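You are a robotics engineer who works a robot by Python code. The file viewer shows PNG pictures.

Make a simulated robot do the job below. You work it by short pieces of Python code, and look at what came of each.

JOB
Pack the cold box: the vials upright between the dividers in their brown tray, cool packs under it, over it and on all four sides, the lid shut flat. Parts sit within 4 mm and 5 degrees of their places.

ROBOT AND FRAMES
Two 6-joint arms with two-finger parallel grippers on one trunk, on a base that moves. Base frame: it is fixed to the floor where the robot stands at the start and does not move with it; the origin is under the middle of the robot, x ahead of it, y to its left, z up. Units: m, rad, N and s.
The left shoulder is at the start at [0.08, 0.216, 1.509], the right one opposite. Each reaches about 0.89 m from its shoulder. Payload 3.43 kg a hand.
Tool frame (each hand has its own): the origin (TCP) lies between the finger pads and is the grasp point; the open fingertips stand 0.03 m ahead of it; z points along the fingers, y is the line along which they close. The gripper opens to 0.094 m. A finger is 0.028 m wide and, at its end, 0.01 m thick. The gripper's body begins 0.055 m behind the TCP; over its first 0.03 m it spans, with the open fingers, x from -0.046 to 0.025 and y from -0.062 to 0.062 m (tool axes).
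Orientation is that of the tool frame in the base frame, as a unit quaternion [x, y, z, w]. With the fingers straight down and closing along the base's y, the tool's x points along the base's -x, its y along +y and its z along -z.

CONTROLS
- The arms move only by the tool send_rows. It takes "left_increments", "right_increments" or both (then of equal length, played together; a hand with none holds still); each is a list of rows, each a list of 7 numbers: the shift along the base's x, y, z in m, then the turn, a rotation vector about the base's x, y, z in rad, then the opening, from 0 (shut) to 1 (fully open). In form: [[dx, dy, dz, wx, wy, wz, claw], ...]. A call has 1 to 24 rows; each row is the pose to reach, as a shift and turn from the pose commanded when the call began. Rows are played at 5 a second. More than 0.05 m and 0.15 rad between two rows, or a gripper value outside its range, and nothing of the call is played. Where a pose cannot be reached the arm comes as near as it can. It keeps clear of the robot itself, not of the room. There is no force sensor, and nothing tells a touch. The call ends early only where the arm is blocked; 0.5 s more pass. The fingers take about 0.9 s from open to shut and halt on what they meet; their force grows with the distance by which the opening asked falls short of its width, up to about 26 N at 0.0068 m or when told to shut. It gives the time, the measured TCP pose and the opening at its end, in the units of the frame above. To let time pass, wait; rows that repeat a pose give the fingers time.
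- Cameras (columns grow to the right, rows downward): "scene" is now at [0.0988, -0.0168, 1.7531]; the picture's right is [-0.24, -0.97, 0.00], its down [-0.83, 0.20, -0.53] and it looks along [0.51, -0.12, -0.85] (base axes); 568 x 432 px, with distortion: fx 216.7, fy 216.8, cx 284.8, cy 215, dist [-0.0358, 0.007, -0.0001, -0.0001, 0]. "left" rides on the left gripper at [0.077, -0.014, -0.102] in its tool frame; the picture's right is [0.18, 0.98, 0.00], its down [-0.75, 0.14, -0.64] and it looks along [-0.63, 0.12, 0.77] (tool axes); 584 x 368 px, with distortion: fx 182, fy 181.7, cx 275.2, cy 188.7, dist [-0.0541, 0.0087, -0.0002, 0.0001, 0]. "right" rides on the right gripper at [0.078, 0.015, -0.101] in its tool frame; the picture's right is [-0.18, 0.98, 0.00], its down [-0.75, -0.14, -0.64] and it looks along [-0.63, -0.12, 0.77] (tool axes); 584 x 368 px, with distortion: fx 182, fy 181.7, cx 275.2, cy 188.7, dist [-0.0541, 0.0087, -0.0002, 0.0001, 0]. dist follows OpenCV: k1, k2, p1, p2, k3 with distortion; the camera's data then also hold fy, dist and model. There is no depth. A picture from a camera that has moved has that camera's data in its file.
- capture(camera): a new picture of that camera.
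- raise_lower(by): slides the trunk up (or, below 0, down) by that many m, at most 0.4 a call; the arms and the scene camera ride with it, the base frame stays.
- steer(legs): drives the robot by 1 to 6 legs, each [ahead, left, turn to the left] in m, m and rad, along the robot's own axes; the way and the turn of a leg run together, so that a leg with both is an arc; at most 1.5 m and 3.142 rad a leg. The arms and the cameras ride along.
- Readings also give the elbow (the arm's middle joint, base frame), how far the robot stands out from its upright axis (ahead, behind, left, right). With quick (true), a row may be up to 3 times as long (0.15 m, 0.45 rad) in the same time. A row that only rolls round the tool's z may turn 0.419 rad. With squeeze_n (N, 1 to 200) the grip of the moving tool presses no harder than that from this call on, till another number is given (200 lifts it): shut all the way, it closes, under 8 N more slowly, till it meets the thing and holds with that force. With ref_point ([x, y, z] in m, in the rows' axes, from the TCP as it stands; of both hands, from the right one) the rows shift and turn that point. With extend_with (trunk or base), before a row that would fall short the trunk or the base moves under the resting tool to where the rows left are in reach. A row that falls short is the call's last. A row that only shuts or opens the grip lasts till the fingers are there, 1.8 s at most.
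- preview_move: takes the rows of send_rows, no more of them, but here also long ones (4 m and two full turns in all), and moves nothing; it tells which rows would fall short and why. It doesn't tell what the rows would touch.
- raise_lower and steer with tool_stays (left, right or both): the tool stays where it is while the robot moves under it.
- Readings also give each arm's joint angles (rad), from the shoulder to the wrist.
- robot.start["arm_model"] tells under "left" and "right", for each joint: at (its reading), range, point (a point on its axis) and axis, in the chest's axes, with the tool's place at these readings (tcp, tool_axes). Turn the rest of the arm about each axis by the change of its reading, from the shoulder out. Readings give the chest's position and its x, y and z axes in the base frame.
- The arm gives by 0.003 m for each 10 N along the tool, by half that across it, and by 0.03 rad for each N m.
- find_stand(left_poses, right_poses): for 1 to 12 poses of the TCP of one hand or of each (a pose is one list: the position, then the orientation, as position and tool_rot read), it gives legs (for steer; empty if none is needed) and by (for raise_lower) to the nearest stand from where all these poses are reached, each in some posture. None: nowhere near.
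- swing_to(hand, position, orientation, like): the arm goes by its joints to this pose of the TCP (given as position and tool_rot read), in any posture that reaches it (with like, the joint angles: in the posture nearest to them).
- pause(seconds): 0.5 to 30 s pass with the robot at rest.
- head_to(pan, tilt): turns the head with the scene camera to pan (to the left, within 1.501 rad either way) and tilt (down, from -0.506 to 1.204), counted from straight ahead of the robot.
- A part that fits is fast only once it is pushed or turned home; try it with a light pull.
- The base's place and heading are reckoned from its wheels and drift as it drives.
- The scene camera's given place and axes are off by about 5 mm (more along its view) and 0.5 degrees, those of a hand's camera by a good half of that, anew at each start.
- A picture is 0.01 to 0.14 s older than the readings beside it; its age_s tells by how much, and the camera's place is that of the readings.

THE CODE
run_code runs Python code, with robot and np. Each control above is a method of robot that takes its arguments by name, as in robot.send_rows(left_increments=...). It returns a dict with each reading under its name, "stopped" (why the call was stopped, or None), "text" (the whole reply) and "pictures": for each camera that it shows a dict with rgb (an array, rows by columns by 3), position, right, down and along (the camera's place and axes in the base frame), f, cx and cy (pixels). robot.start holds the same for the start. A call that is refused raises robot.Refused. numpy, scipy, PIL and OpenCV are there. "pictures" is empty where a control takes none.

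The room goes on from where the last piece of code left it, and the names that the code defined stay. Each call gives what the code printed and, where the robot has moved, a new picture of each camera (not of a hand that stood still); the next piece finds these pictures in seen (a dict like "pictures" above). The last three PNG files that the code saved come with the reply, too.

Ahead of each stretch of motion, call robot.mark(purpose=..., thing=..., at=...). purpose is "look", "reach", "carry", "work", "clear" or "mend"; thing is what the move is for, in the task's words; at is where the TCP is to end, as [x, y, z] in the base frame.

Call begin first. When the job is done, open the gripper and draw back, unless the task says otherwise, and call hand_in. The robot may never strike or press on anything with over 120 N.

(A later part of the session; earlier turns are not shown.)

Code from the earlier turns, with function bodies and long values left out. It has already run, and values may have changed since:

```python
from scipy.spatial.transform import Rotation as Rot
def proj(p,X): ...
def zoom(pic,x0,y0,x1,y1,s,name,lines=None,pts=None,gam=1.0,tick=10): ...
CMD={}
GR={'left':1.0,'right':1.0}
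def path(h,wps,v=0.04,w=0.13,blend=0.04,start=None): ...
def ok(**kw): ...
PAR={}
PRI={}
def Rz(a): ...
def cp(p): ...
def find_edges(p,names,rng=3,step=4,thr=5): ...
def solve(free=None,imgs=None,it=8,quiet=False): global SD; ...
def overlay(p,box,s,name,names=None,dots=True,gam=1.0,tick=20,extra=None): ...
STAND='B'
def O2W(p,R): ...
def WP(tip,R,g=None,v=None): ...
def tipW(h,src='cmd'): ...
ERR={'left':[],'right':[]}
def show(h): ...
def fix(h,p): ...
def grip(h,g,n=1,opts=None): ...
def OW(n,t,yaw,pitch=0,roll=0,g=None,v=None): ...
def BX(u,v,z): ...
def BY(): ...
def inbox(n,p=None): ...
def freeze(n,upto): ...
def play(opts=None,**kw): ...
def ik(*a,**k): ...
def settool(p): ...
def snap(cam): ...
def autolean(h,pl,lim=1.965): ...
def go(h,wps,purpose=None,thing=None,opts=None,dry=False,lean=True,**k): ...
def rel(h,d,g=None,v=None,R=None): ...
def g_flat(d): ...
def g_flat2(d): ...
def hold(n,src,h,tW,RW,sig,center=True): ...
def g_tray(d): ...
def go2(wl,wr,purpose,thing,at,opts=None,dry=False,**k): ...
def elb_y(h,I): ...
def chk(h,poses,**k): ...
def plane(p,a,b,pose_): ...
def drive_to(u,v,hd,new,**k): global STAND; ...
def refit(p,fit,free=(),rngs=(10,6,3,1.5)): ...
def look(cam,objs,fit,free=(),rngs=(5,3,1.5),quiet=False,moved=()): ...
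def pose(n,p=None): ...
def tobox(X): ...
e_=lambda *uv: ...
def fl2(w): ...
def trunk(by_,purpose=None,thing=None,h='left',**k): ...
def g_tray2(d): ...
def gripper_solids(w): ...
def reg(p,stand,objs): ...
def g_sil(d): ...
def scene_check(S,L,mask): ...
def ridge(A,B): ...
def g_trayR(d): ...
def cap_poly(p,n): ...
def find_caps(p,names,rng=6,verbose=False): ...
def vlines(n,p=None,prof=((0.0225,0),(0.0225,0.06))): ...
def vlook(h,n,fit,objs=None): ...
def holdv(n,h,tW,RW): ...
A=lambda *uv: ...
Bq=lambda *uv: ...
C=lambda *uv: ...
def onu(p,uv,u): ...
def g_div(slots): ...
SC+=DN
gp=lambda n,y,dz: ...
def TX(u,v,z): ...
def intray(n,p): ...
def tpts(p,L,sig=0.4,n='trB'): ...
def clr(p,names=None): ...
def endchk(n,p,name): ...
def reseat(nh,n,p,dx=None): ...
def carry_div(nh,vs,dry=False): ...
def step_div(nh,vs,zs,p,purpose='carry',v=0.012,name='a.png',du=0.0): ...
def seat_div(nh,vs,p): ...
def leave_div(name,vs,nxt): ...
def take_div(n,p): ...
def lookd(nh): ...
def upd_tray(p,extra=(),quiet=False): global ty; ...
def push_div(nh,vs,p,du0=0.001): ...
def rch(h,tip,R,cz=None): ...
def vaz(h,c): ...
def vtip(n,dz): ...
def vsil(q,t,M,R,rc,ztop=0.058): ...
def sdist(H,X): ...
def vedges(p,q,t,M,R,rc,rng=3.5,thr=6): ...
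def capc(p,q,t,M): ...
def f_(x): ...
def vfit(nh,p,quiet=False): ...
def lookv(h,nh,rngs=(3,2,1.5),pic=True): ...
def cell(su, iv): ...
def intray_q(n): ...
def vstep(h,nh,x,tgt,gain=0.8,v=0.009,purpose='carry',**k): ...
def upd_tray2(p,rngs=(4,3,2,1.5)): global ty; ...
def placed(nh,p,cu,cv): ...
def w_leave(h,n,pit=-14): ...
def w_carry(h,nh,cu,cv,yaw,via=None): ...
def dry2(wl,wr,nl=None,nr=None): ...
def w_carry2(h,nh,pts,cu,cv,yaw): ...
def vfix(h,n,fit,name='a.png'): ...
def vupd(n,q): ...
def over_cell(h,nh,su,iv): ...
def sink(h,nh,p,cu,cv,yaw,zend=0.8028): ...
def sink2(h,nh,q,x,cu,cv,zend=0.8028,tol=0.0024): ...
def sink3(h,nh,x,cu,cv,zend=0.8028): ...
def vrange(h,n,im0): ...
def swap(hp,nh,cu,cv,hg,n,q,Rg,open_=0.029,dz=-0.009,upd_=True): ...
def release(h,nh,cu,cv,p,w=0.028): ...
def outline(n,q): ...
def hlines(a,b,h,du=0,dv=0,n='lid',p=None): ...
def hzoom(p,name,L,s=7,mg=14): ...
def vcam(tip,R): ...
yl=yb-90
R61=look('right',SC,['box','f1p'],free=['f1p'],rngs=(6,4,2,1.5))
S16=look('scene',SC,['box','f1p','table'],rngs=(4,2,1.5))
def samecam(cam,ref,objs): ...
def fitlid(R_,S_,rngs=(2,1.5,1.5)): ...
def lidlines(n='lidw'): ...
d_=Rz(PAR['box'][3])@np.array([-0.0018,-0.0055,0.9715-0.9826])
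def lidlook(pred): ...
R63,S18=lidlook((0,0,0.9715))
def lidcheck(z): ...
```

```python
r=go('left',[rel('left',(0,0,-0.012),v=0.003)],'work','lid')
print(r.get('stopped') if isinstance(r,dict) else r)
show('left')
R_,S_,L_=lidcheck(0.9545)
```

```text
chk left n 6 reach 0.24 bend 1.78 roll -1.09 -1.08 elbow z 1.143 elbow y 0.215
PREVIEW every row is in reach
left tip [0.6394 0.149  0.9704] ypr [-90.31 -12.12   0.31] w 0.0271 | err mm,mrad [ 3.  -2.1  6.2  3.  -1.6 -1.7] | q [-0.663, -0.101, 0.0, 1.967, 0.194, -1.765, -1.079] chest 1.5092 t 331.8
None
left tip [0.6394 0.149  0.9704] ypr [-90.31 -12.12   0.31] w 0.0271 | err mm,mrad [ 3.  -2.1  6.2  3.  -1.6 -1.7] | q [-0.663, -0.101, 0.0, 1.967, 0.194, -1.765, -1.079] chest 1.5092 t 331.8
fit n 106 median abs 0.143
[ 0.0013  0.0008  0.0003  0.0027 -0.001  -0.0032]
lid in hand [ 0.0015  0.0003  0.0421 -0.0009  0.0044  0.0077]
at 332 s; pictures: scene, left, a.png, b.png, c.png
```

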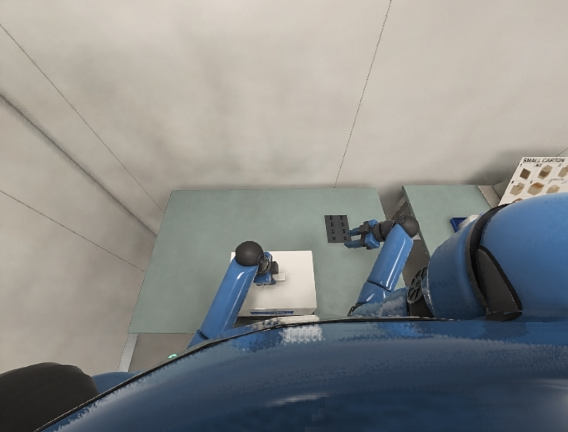

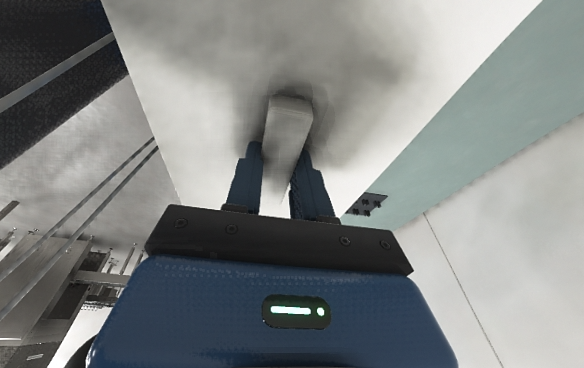

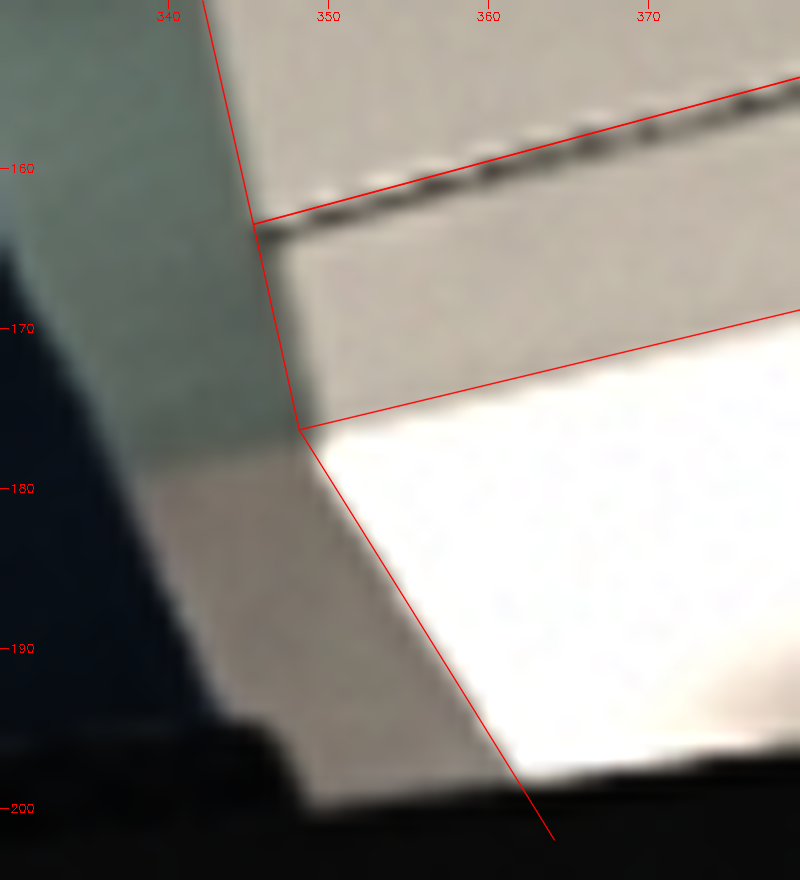

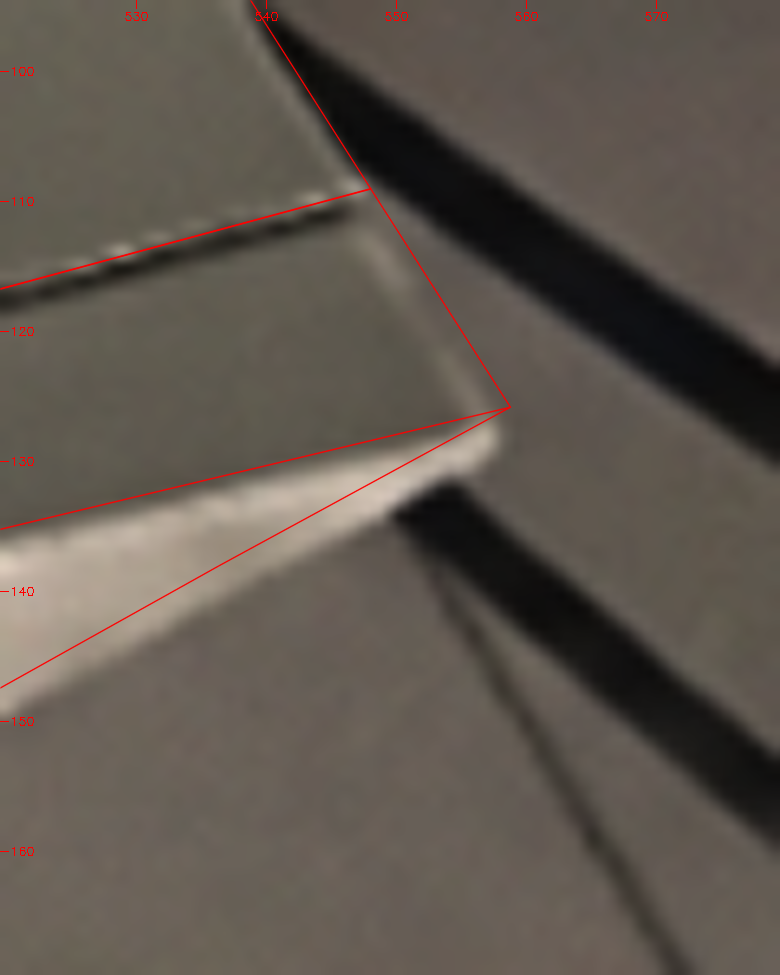

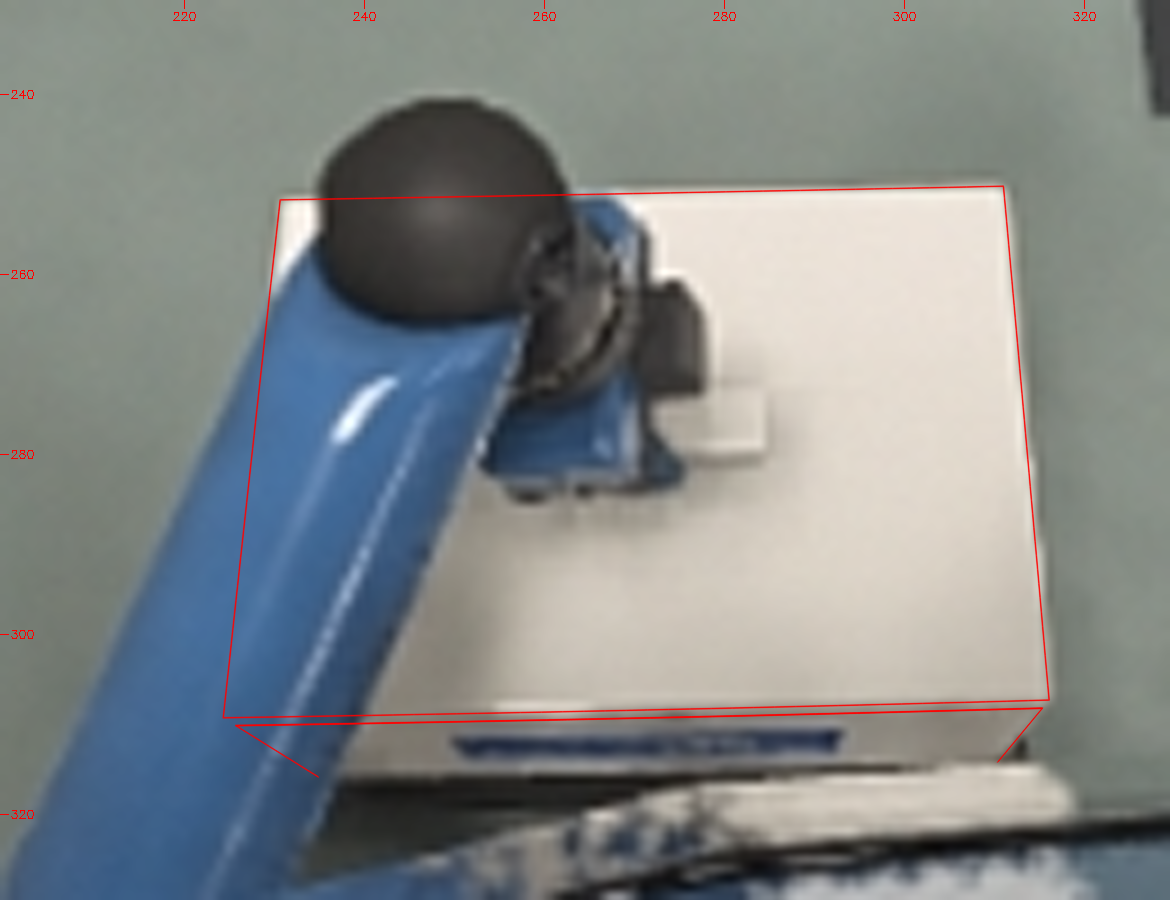

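```python
print([k for k in PAR])
for k in PAR:
    if 'lid' in k or 'box' in k or 'cb' in k: print(k, np.round(PAR[k],4))
from PIL import Image
im=R_['rgb'] if 'rgb' in R_ else None
print(R_.keys())
zoom(cp(R_),320,80,584,220,5,'a.png',gam=2.0)
```

```text
['camscene', 'camleft', 'camright', 'st0', 'stB', 'dbox', 'box', 'dtab', 'table', 'dshort', 'dlong', 'pFL', 'pRR', 'pR', 'pBL', 'dflat', 'f2', 'dlid', 'lid', 'dvial', 'v1', 'v2', 'v3', 'v4', 'v5', 'v6', 'v7', 'v8', 'im1', 'im2', 'im3', 'im4', 'im5', 'im6', 'im7', 'dtip', 'tip', 'im0', 'im8', 'f2h', 'im9', 'im10', 'im11', 'f2h@10', 'f2h@12', 'im12', 'f2h@13', 'im13', 'f2h@14', 'im14', 'f2h@15', 'im15', 'im16', 'f2b', 'im18', 'im19', 'f1', 'box@12', 'sLh', 'sLh@20', 'im20', 'sLh@21', 'im21', 'sL', 'im22', 'dtray', 'tray', 'im23', 'im24', 'sRh', 'lFh', 'sRh@25', 'im25', 'lFh@26', 'im26', 'stA', 'im27', 'sRh@28', 'im28', 'lFh@29', 'im29', 'sRh@30', 'im30', 'sRh@31', 'im31', 'sR', 'im32', 'lFh@33', 'im33', 'im34', 'tmp', 'im35', 'lFh@36', 'im36', 'lFh@37', 'im37', 'lF', 'im38', 'im39', 'lNh', 'lNh@40', 'im40', 'im41', 'lNh@42', 'im42', 'lNh@43', 'im43', 'lN', 'im44', 'im45', 'im46', 'lF@47', 'im47', 'im48', 'im49', 'im50', 'trh', 'trh@52', 'im52', 'trh@53', 'im53', 'im54', 'trh@55', 'im55', 'im56', 'trh@57', 'im57', 'im58', 'trh@59', 'im59', 'im60', 'trh@61', 'im61', 'trB', 'im62', 'sL@62', 'sR@62', 'lN@62', 'im63', 'v1h', 'im64', 'stC', 'im65', 'im66', 'im67', 'ddL', 'ddS', 'dL', 'd1', 'd2', 'd3', 'im68', 'dLh', 'dLh@69', 'im69', 'dLh@70', 'im70', 'dLh@71', 'im71', 'dLh@72', 'im72', 'dLh@73', 'im73', 'dLh@74', 'im74', 'dLp', 'im75', 'd1h', 'd1h@76', 'im76', 'd1h@77', 'im77', 'd1h@78', 'im78', 'd1h@79', 'im79', 'd1h@80', 'im80', 'd1h@81', 'im81', 'd1p', 'im82', 'd2h', 'd2h@83', 'im83', 'd2h@84', 'im84', 'trB@84', 'dLp@84',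 'd1p@84', 'd2h@85', 'im85', 'd2h@86', 'im86', 'd2h@87', 'im87', 'd2h@88', 'im88', 'd2p', 'im89', 'd3h', 'd3h@90', 'im90', 'd3h@91', 'im91', 'trB@91', 'dLp@91', 'd1p@91', 'd2p@91', 'd3h@92', 'im92', 'd3h@93', 'im93', 'd3h@94', 'im94', 'd3h@95', 'im95', 'd3p', 'im96', 'im97', 'trB@96', 'dLp@96', 'd1p@96', 'd2p@96', 'd3p@96', 'im98', 'im99', 'im100', 'trB@100', 'dLp@100', 'd1p@100', 'd2p@100', 'd3p@100', 'im101', 'trB@101', 'dLp@101', 'd1p@101', 'd2p@101', 'd3p@101', 'v1p', 'v7h', 'im102', 'im103', 'trB@103', 'dLp@103', 'd1p@103', 'd2p@103', 'd3p@103', 'im104', 'im105', 'im106', 'im107', 'v4@107', 'v7p', 'v4h', 'im108', 'im109', 'trB@109', 'dLp@109', 'd1p@109', 'd2p@109', 'd3p@109', 'im110', 'im111', 'im112', 'im113', 'v4p', 'v8h', 'im114', 'im115', 'trB@115', 'dLp@115', 'd1p@115', 'd2p@115', 'd3p@115', 'im116', 'im117', 'im118', 'im119', 'v3@119', 'v8p', 'v3h', 'im120', 'im121', 'trB@121', 'dLp@121', 'd1p@121', 'd2p@121', 'd3p@121', 'im122', 'im123', 'im124', 'v3p', 'im125', 'v2@125', 'v2h', 'im126', 'im127', 'trB@127', 'dLp@127', 'd1p@127', 'd2p@127', 'd3p@127', 'im128', 'im129', 'im130', 'v2p', 'im131', 'v6@131', 'v6h', 'im132', 'im133', 'trB@133', 'dLp@133', 'd1p@133', 'd2p@133', 'd3p@133', 'im134', 'im135', 'im136', 'v6p', 'im137', 'v5@137', 'v5h', 'im138', 'im139', 'trB@139', 'dLp@139', 'd1p@139', 'd2p@139', 'd3p@139', 'im140', 'im141', 'im142', 'v5p', 'im143', 'trB@143', 'dLp@143', 'd1p@143', 'd2p@143', 'd3p@143', 'im145', 'lidh', 'im146', 'lidh@147', 'im147', 'im148', 'f1@148', 'im149', 'f1h', 'f1h@150', 'im150', 'f1h@151', 'im151', 'f1h@152', 'im152', 'im153', 'f1h@154', 'im154', 'f1h@155', 'im155', 'f1p', 'im156', 'im157', 'im158', 'lidw', 'im159', 'im160', 'im161', 'im162', 'lidw@161', 'im163', 'im164', 'lidw@163', 'im165', 'im166', 'im167', 'lidw@166', 'im168']
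dbox [0.1041 0.156  0.0282 0.1841 0.0289]
box [ 0.638   0.1557  0.75   -0.005   0.      0.    ]
dlid [0.156  0.1041 0.0204 0.0487 0.0127 0.0197]
lid [ 0.842   0.6021  0.7837 -0.0043  0.      0.    ]
box@12 [ 0.6372  0.1544  0.75   -0.0062  0.      0.    ]
lidh [0.0015 0.0004 0.0422 0.0015 0.004  0.005 ]
lidh@147 [0.004  0.     0.0418 0.0027 0.0011 0.0057]
lidw [ 0.638   0.1557  0.9545 -1.5758  0.      0.    ]
lidw@161 [ 0.6405  0.1628  0.9829 -1.5837  0.0033  0.0042]
lidw@163 [ 0.638   0.1557  0.9715 -1.5758  0.      0.    ]
lidw@166 [ 0.638   0.1557  0.9633 -1.5758  0.      0.    ]
dict_keys(['position', 'right', 'down', 'along', 'f', 'cx', 'cy', 'fy', 'dist', 'model', 'age_s', 'rgb', 'cam', 'tcp_r', 'R_r', 'w', 'R', 'tcp', 'id', 'stand', 'objs', 'Rc', 'f32'])
at 332 s; pictures: a.png
```

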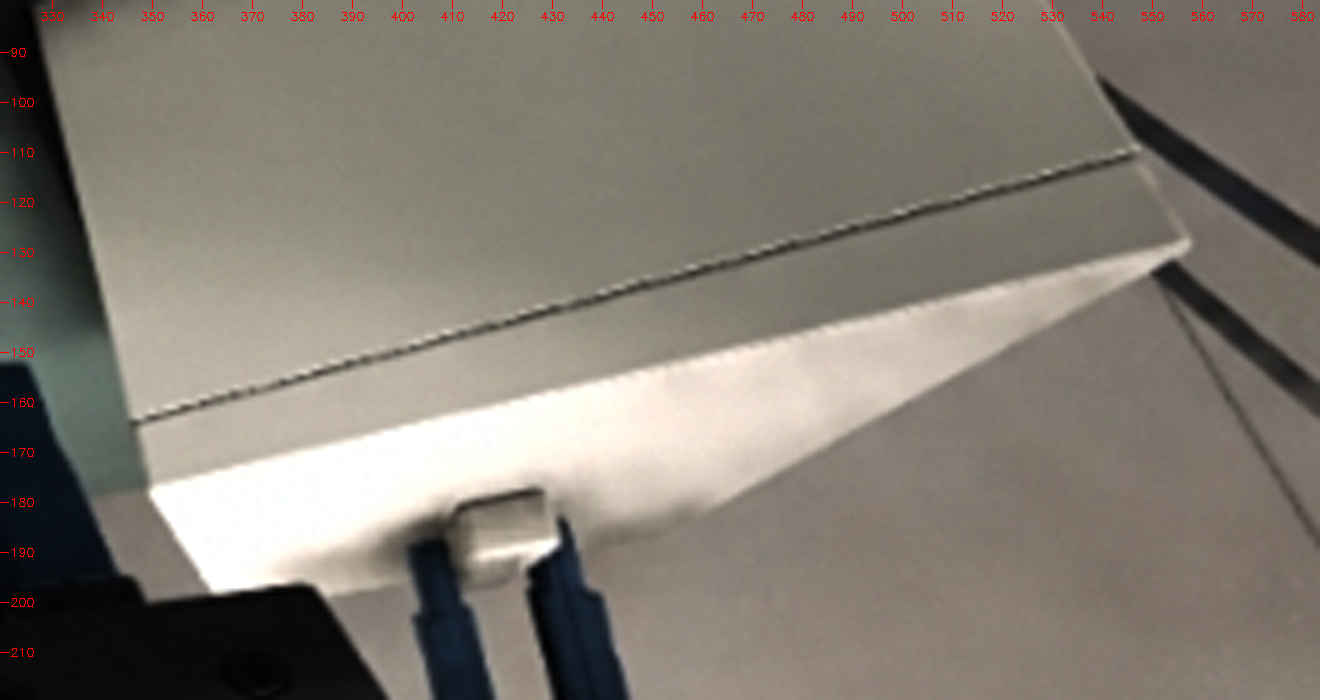

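```python
for rng in (3,1.5):
    find_edges(R_,['lidw','box'],rng=rng); find_edges(S_,['lidw'],rng=rng); solve(free=['lidw'],imgs=[R_['id'],S_['id']],quiet=True)
print(np.round(PAR['lidw'],4), np.degrees(PAR['lidw'][3:]), 'box',PAR['box'])
import cv2
def seam(P):
    g=cv2.cvtColor(P['rgb'],cv2.COLOR_RGB2GRAY).astype(np.float32)
    out=[]
    for u0,u1 in ((0.09,0.04),(0.03,-0.03),(-0.04,-0.09)):
        zs=np.arange(0.928,0.962,0.001); prof=[]
        for z in zs:
            q=proj(cp(P),np.array([BX(u,-0.156,z) for u in np.linspace(u0,u1,60)])).astype(np.float32)
            prof.append(cv2.remap(g,q[:,0][None],q[:,1][None],cv2.INTER_LINEAR).mean())
        out.append(prof)
    return zs,np.array(out)
zs,pr0=seam(R_)
for z,p in zip(zs,pr0.T): print(round(z,3),np.round(p))
```

```text
[ 0.638   0.1541  0.9561 -1.5761 -0.0048  0.0014] [-90.3045  -0.2729   0.0814] box [ 0.638   0.1557  0.75   -0.005   0.      0.    ]
0.928 [214. 189. 170.]
0.929 [214. 190. 170.]
0.93 [214. 190. 170.]
0.931 [214. 190. 170.]
0.932 [217. 192. 171.]
0.933 [217. 195. 175.]
0.934 [199. 182. 167.]
0.935 [171. 151. 134.]
0.936 [174. 155. 140.]
0.937 [199. 182. 165.]
0.938 [214. 195. 173.]
0.939 [217. 197. 173.]
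0.94 [216. 197. 172.]
0.941 [216. 197. 172.]
0.942 [216. 198. 171.]
0.943 [216. 199. 171.]
0.944 [217. 199. 170.]
0.945 [217. 199. 170.]
0.946 [217. 200. 170.]
0.947 [217. 200. 170.]
0.948 [218. 201. 170.]
0.949 [218. 201. 170.]
0.95 [218. 201. 170.]
0.951 [218. 202. 169.]
0.952 [217. 202. 169.]
0.953 [216. 201. 168.]
0.954 [218. 202. 168.]
0.955 [226. 212. 178.]
0.956 [243. 233. 203.]
0.957 [253. 248. 223.]
0.958 [255. 252. 227.]
0.959 [255. 252. 224.]
0.96 [255. 251. 221.]
0.961 [255. 251. 221.]
at 332 s; pictures: none, as the robot has not moved
```

```python
r=go('left',[rel('left',(-0.002,0,-0.005),v=0.003)],'work','lid')
show('left')
R_,S_,L_=lidcheck(0.9545)
for rng in (3,1.5):
    find_edges(R_,['lidw','box'],rng=rng); find_edges(S_,['lidw'],rng=rng); solve(free=['lidw'],imgs=[R_['id'],S_['id']],quiet=True)
print(np.round(PAR['lidw'],4), np.degrees(PAR['lidw'][3:]))
zs,pr1=seam(R_)
for z,p,q in zip(zs,pr0.T,pr1.T): 
    if z<0.941 or z>0.952: print(round(z,3),np.round(p),np.round(q))
```

```text
chk left n 2 reach 0.237 bend 1.733 roll -1.09 -1.09 elbow z 1.145 elbow y 0.218
PREVIEW every row is in reach
STOPPED None
t: 332.4
left_position: [0.6526, -0.0521, 0.9996]
left_tool_rot: [0.805, 0.583, -0.084, 0.068]
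left_gripper_width: 0.0272
left_joint angles: [-0.663, -0.106, 0.0, 1.969, 0.19, -1.756, -1.08]
left_elbow: [0.4381, 0.207, 1.1429]
right_position: [0.6815, -0.4, 0.9944]
right_tool_rot: [-0.405, 0.863, 0.129, 0.273]
right_gripper_width: 0.044
right_joint angles: [0.803, -0.037, 0.0, 1.775, 0.623, -1.827, -1.642]
right_elbow: [0.4083, -0.2389, 1.1451]
left joints allow a turn about the tool's z of: [1.92, -4.014]
trunk travel left (down, up): [-0.839, 0.001]
robot x, y, heading: [0.3353, 0.0012, -0.097]
stands out: [0.427, 0.366, 0.319, 0.527]
chest position: [0.3354, 0.002, 1.5078]
chest axes: [[0.9949, -0.1006, 0.0003], [0.1006, 0.9949, -0.0005], [-0.0003, 0.0005, 1.0]]
head pan, tilt: [-0.239, 1.018]
left tip [0.6394 0.1488 0.9703] ypr [-90.29 -12.39   0.68] w 0.0272 | err mm,mrad [ 5.  -2.4 11.1 -1.9 -7.9  0.2] | q [-0.663, -0.106, 0.0, 1.969, 0.19, -1.756, -1.08] chest 1.5078 t 332.4
Traceback (most recent call last):
  File "code175", line 1, in <module>
    r=go('left',[rel('left',(-0.002,0,-0.005),v=0.003)],'work','lid')
  File "code26", line 22, in go
    return play(opts=opts,**{h:pl})
  File "code20", line 34, in play
    raise RuntimeError('stopped')
RuntimeError: stopped
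at 332 s; pictures: scene
```

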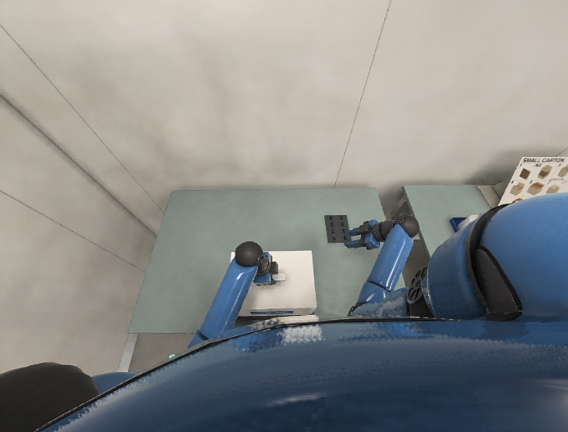

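```python
R_,S_,L_=lidcheck(0.9555)
for rng in (3,1.5):
    find_edges(R_,['lidw','box'],rng=rng); find_edges(S_,['lidw'],rng=rng); solve(free=['lidw'],imgs=[R_['id'],S_['id']],quiet=True)
print(np.round(PAR['lidw'],4), np.degrees(PAR['lidw'][3:]))
zs,pr1=seam(R_)
for z,p,q in zip(zs,pr0.T,pr1.T): 
    if z<0.941 or z>0.952: print(round(z,3),np.round(p),np.round(q))
```

```text
fit n 106 median abs 0.124
[ 0.0015  0.0018  0.0003  0.0023 -0.0005 -0.0034]
lid in hand [ 0.0015  0.0002  0.042  -0.0009  0.0097  0.0076]
[ 0.6378  0.1542  0.9558 -1.5782 -0.0052  0.0009] [-90.4227  -0.2952   0.0487]
0.928 [214. 189. 170.] [204. 181. 163.]
0.929 [214. 190. 170.] [204. 182. 163.]
0.93 [214. 190. 170.] [204. 182. 163.]
0.931 [214. 190. 170.] [205. 182. 162.]
0.932 [217. 192. 171.] [207. 184. 164.]
0.933 [217. 195. 175.] [207. 186. 168.]
0.934 [199. 182. 167.] [187. 169. 153.]
0.935 [171. 151. 134.] [163. 142. 126.]
0.936 [174. 155. 140.] [170. 153. 139.]
0.937 [199. 182. 165.] [193. 177. 160.]
0.938 [214. 195. 173.] [205. 187. 165.]
0.939 [217. 197. 173.] [207. 188. 165.]
0.94 [216. 197. 172.] [206. 188. 164.]
0.952 [217. 202. 169.] [207. 193. 161.]
0.953 [216. 201. 168.] [207. 192. 160.]
0.954 [218. 202. 168.] [209. 194. 161.]
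0.955 [226. 212. 178.] [218. 205. 173.]
0.956 [243. 233. 203.] [235. 225. 199.]
0.957 [253. 248. 223.] [248. 239. 214.]
0.958 [255. 252. 227.] [252. 243. 216.]
0.959 [255. 252. 224.] [252. 242. 213.]
0.96 [255. 251. 221.] [252. 241. 211.]
0.961 [255. 251. 221.] [252. 241. 211.]
at 332 s; pictures: a.png, b.png, c.png
```

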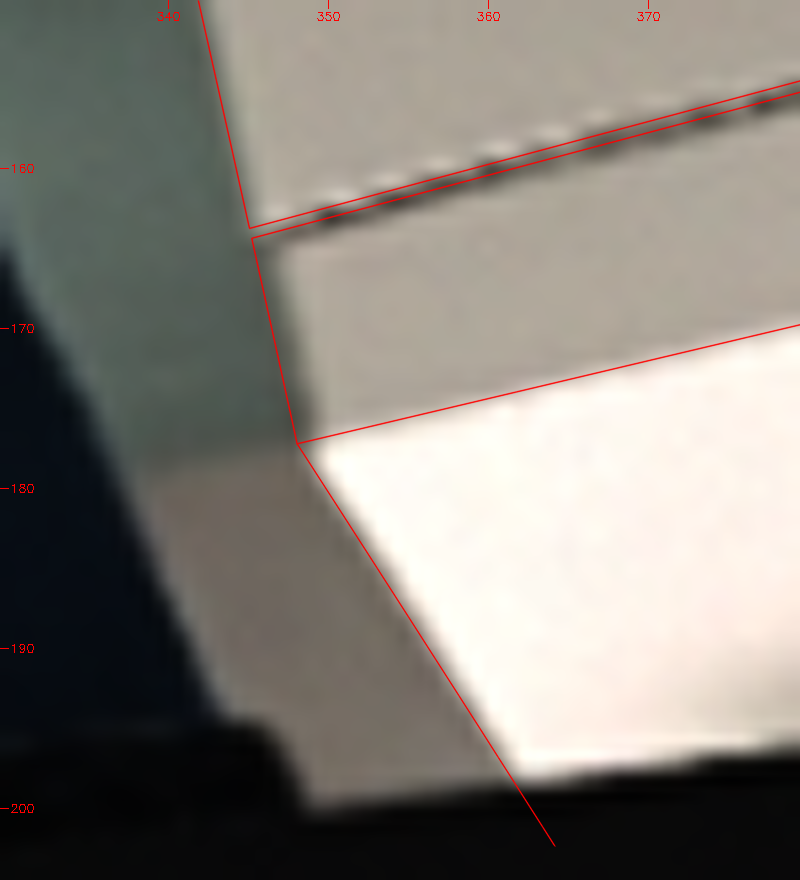

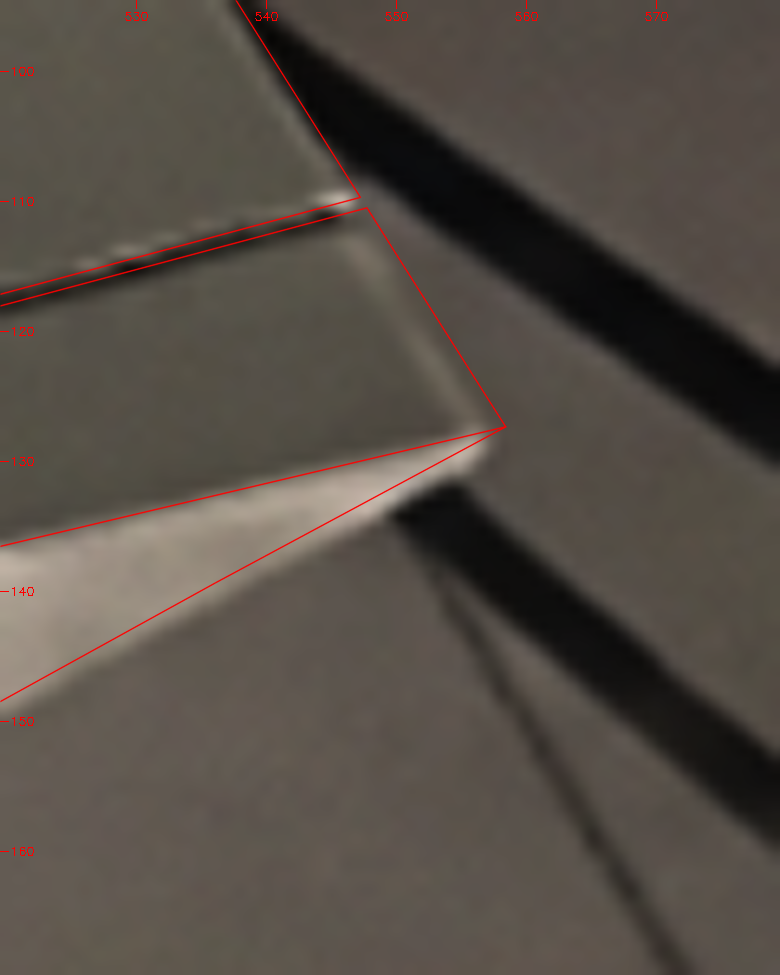

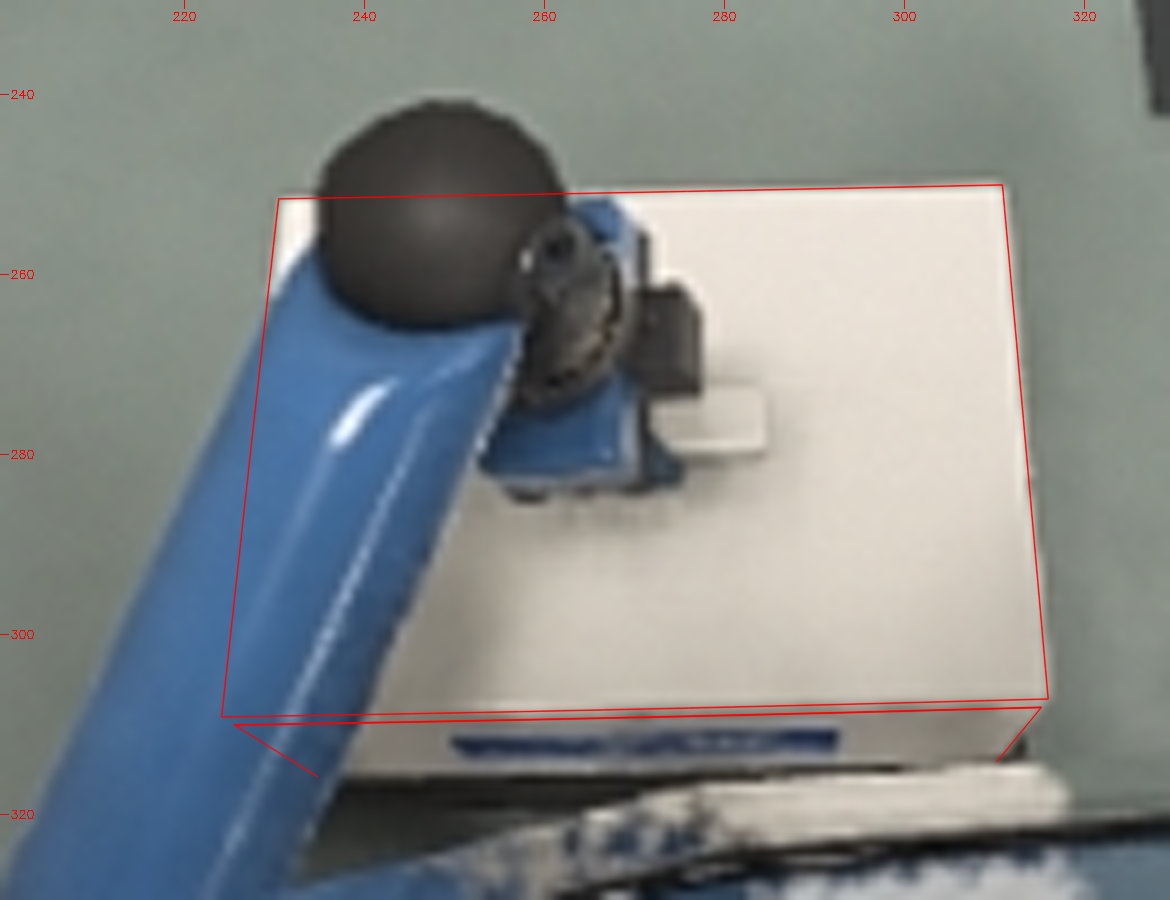

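```python
print(np.round(1000*np.array(ERR['left'][-14:]),1))
print(tipW('left'),GR)
```

```text
[[ 3.7 -6.1  2.5 -1.4 -1.2  4.3]
 [ 1.1 -0.7  4.   3.2 -1.1 -3.3]
 [ 6.2 -0.8 -0.1 -5.2 -0.4  2.2]
 [ 5.5  0.7  3.6  3.2 -1.1  1.1]
 [ 6.   0.2  4.8  3.5 -3.1  1.1]
 [ 6.   1.8  6.1  3.5 -3.1  1.1]
 [ 8.1 -2.   3.7  0.3 -5.  -2.2]
 [ 3.1 -1.4  3.9 -2.2 -5.   1.5]
 [ 1.  -2.3  2.  -0.6 -6.2  1.6]
 [ 0.4 -1.8  2.2 -1.  -3.4  1.3]
 [ 0.4 -1.8  2.2 -1.  -3.4  1.3]
 [ 3.  -2.1  6.2  3.  -1.6 -1.7]
 [ 3.  -2.1  6.2  3.  -1.6 -1.7]
 [ 5.  -2.4 11.1 -1.9 -7.9  0.2]]
(array([0.6394, 0.1488, 0.9703]), array([[ 0.0049,  0.9999,  0.0107],
       [ 0.9767, -0.0025, -0.2147],
       [-0.2146,  0.0115, -0.9766]])) {'left': 0.0, 'right': 0.4670912951167728}
at 332 s; pictures: none, as the robot has not moved
```

```python
Rl=np.array([[0.0034,1.,0.0029],[0.9771,-0.0027,-0.2128],[-0.2128,0.0036,-0.9771]]); Rl=Rot.from_matrix(Rl).as_matrix()
e=path('left',[WP(np.array([0.6344,0.1512,0.9592]),Rl)])[-1]; CMD['left']=(e[0],e[1]); print(tipW('left'))
r=go('left',[rel('left',(0.004,-0.0005,0.012),v=0.004)],'work','lid')
R_,S_,L_=lidcheck(0.9555)
for rng in (3,1.5):
    find_edges(R_,['lidw','box'],rng=rng); find_edges(S_,['lidw'],rng=rng); solve(free=['lidw'],imgs=[R_['id'],S_['id']],quiet=True)
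print(np.round(PAR['lidw'],4), np.degrees(PAR['lidw'][3:]))
zs,pr2=seam(R_)
for z,p,q in zip(zs,pr1.T,pr2.T): 
    if z<0.943 or z>0.952: print(round(z,3),np.round(p),np.round(q))
```

```text
(array([0.6344, 0.1512, 0.9592]), array([[ 0.0034,  1.    ,  0.0029],
       [ 0.9771, -0.0027, -0.2128],
       [-0.2128,  0.0036, -0.9771]]))
chk left n 5 reach 0.239 bend 1.768 roll -1.09 -1.08 elbow z 1.144 elbow y 0.215
PREVIEW every row is in reach
left tip [0.6396 0.1497 0.9733] ypr [-90.34 -12.41   0.52] w 0.0272 | err mm,mrad [ 1.2 -1.   2.1 -2.2 -5.3 -1.2] | q [-0.661, -0.099, 0.0, 1.974, 0.194, -1.768, -1.077] chest 1.5073 t 333.9
fit n 106 median abs 0.084
[ 0.0018  0.0015  0.0006  0.0025 -0.0007 -0.0039]
lid in hand [ 0.0015  0.0002  0.0419 -0.0013  0.0103  0.0081]
[ 0.6392  0.1537  0.9572 -1.5731 -0.0122  0.0008] [-90.1314  -0.6988   0.0441]
0.928 [204. 181. 163.] [191. 170. 151.]
0.929 [204. 182. 163.] [192. 170. 151.]
0.93 [204. 182. 163.] [192. 170. 151.]
0.931 [205. 182. 162.] [194. 172. 152.]
0.932 [207. 184. 164.] [196. 176. 156.]
0.933 [207. 186. 168.] [188. 173. 158.]
0.934 [187. 169. 153.] [147. 134. 122.]
0.935 [163. 142. 126.] [102.  86.  75.]
0.936 [170. 153. 139.] [100.  82.  73.]
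0.937 [193. 177. 160.] [137. 120. 106.]
0.938 [205. 187. 165.] [175. 158. 140.]
0.939 [207. 188. 165.] [192. 175. 154.]
0.94 [206. 188. 164.] [195. 178. 156.]
0.941 [206. 189. 164.] [194. 178. 155.]
0.942 [207. 189. 163.] [193. 178. 154.]
0.952 [207. 193. 161.] [194. 181. 151.]
0.953 [207. 192. 160.] [194. 181. 151.]
0.954 [209. 194. 161.] [193. 181. 151.]
0.955 [218. 205. 173.] [194. 181. 150.]
0.956 [235. 225. 199.] [199. 185. 152.]
0.957 [248. 239. 214.] [213. 201. 168.]
0.958 [252. 243. 216.] [228. 219. 191.]
0.959 [252. 242. 213.] [236. 227. 202.]
0.96 [252. 241. 211.] [238. 228. 203.]
0.961 [252. 241. 211.] [238. 227. 201.]
at 334 s; pictures: scene, a.png, b.png, c.png
```

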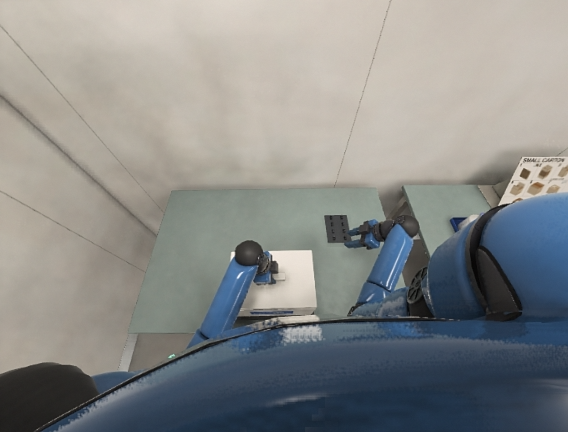

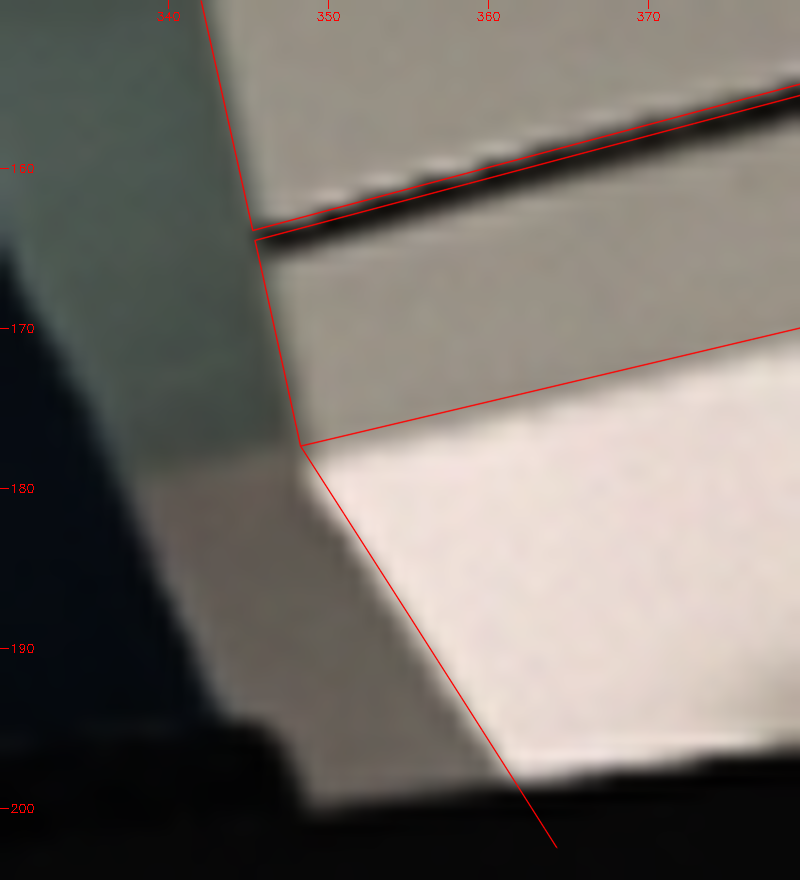

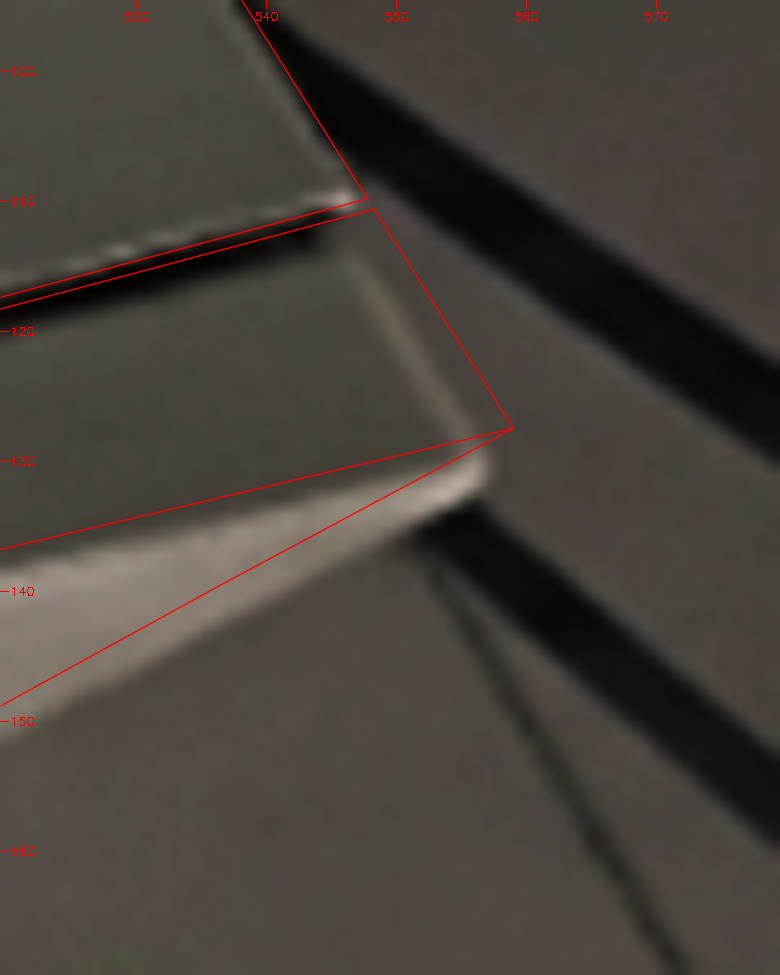

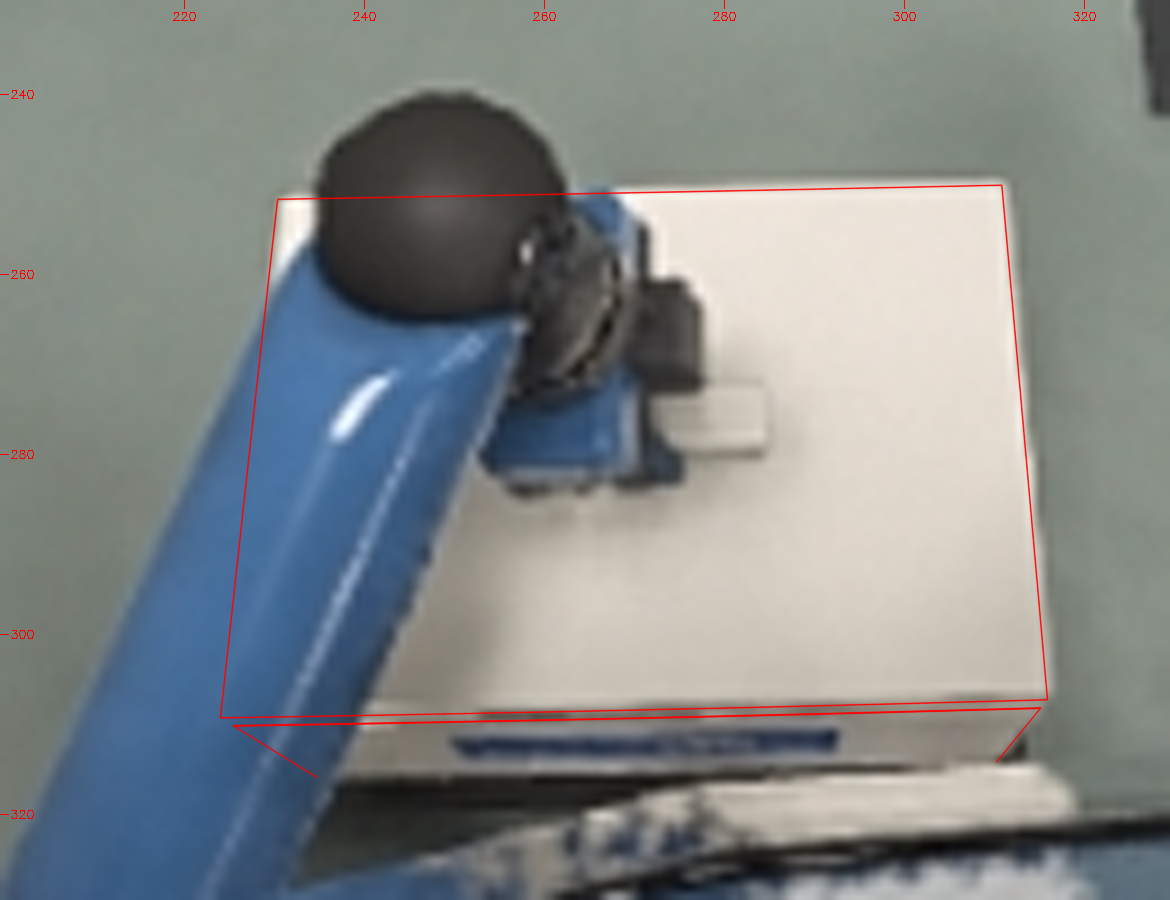

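```python
P=lambda u,z,v=0.004: WP(np.array([u,0.1512,z]),Rl,None,v)
pl=path('left',[P(0.6368,0.9675),P(0.633,0.957)])
dn=pl+[pl[-1]]*2
keep=CMD['left']; CMD['left']=(pl[-1][0],pl[-1][1]); up=path('left',[P(0.6368,0.9662,0.005)]); CMD['left']=keep
pl=dn+up
print(len(pl),[np.round(O2W(p,R)[0][2]-0.0293,4) for p,R,g in pl])
assert ok(left=pl)
robot.mark(purpose='work',thing='lid',at=[float(x) for x in dn[-1][0]])
r=play(left=pl)
R_,S_,L_=lidcheck(0.9555)
for rng in (3,1.5):
    find_edges(R_,['lidw','box'],rng=rng); find_edges(S_,['lidw'],rng=rng); solve(free=['lidw'],imgs=[R_['id'],S_['id']],quiet=True)
print(np.round(PAR['lidw'],4), np.degrees(PAR['lidw'][3:]))
zs,pr3=seam(R_)
for z,p,q in zip(zs,pr1.T,pr3.T): 
    if z<0.941 or z>0.952: print(round(z,3),np.round(p),np.round(q))
```

```text
9 [np.float64(0.9691), np.float64(0.9656), np.float64(0.962), np.float64(0.9584), np.float64(0.957), np.float64(0.957), np.float64(0.957), np.float64(0.9616), np.float64(0.9662)]
PREVIEW every row is in reach
left tip [0.6381 0.1494 0.9694] ypr [-90.4  -12.63   0.81] w 0.0272 | err mm,mrad [  1.3  -1.8   3.2  -6.  -10.2  -1.2] | q [-0.661, -0.106, 0.0, 1.97, 0.195, -1.752, -1.08] chest 1.5075 t 335.9
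fit n 105 median abs 0.087
[ 0.0013  0.0016  0.0009  0.0028 -0.0016 -0.004 ]
lid in hand [ 0.0015  0.0001  0.0412 -0.0013  0.011   0.0136]
[ 0.6383  0.154   0.9559 -1.5753 -0.0037  0.001 ] [-90.2598  -0.2137   0.0579]
0.928 [204. 181. 163.] [207. 185. 166.]
0.929 [204. 182. 163.] [207. 186. 166.]
0.93 [204. 182. 163.] [207. 186. 166.]
0.931 [205. 182. 162.] [209. 187. 165.]
0.932 [207. 184. 164.] [211. 189. 167.]
0.933 [207. 186. 168.] [210. 192. 172.]
0.934 [187. 169. 153.] [188. 172. 156.]
0.935 [163. 142. 126.] [164. 145. 126.]
0.936 [170. 153. 139.] [173. 157. 141.]
0.937 [193. 177. 160.] [197. 182. 163.]
0.938 [205. 187. 165.] [209. 192. 168.]
0.939 [207. 188. 165.] [210. 192. 167.]
0.94 [206. 188. 164.] [210. 192. 167.]
0.952 [207. 193. 161.] [210. 196. 164.]
0.953 [207. 192. 160.] [210. 196. 163.]
0.954 [209. 194. 161.] [212. 198. 164.]
0.955 [218. 205. 173.] [222. 209. 177.]
0.956 [235. 225. 199.] [239. 230. 203.]
0.957 [248. 239. 214.] [251. 244. 218.]
0.958 [252. 243. 216.] [254. 248. 221.]
0.959 [252. 242. 213.] [255. 248. 219.]
0.96 [252. 241. 211.] [254. 247. 218.]
0.961 [252. 241. 211.] [254. 247. 218.]
at 336 s; pictures: scene, left, a.png, b.png, c.png
```

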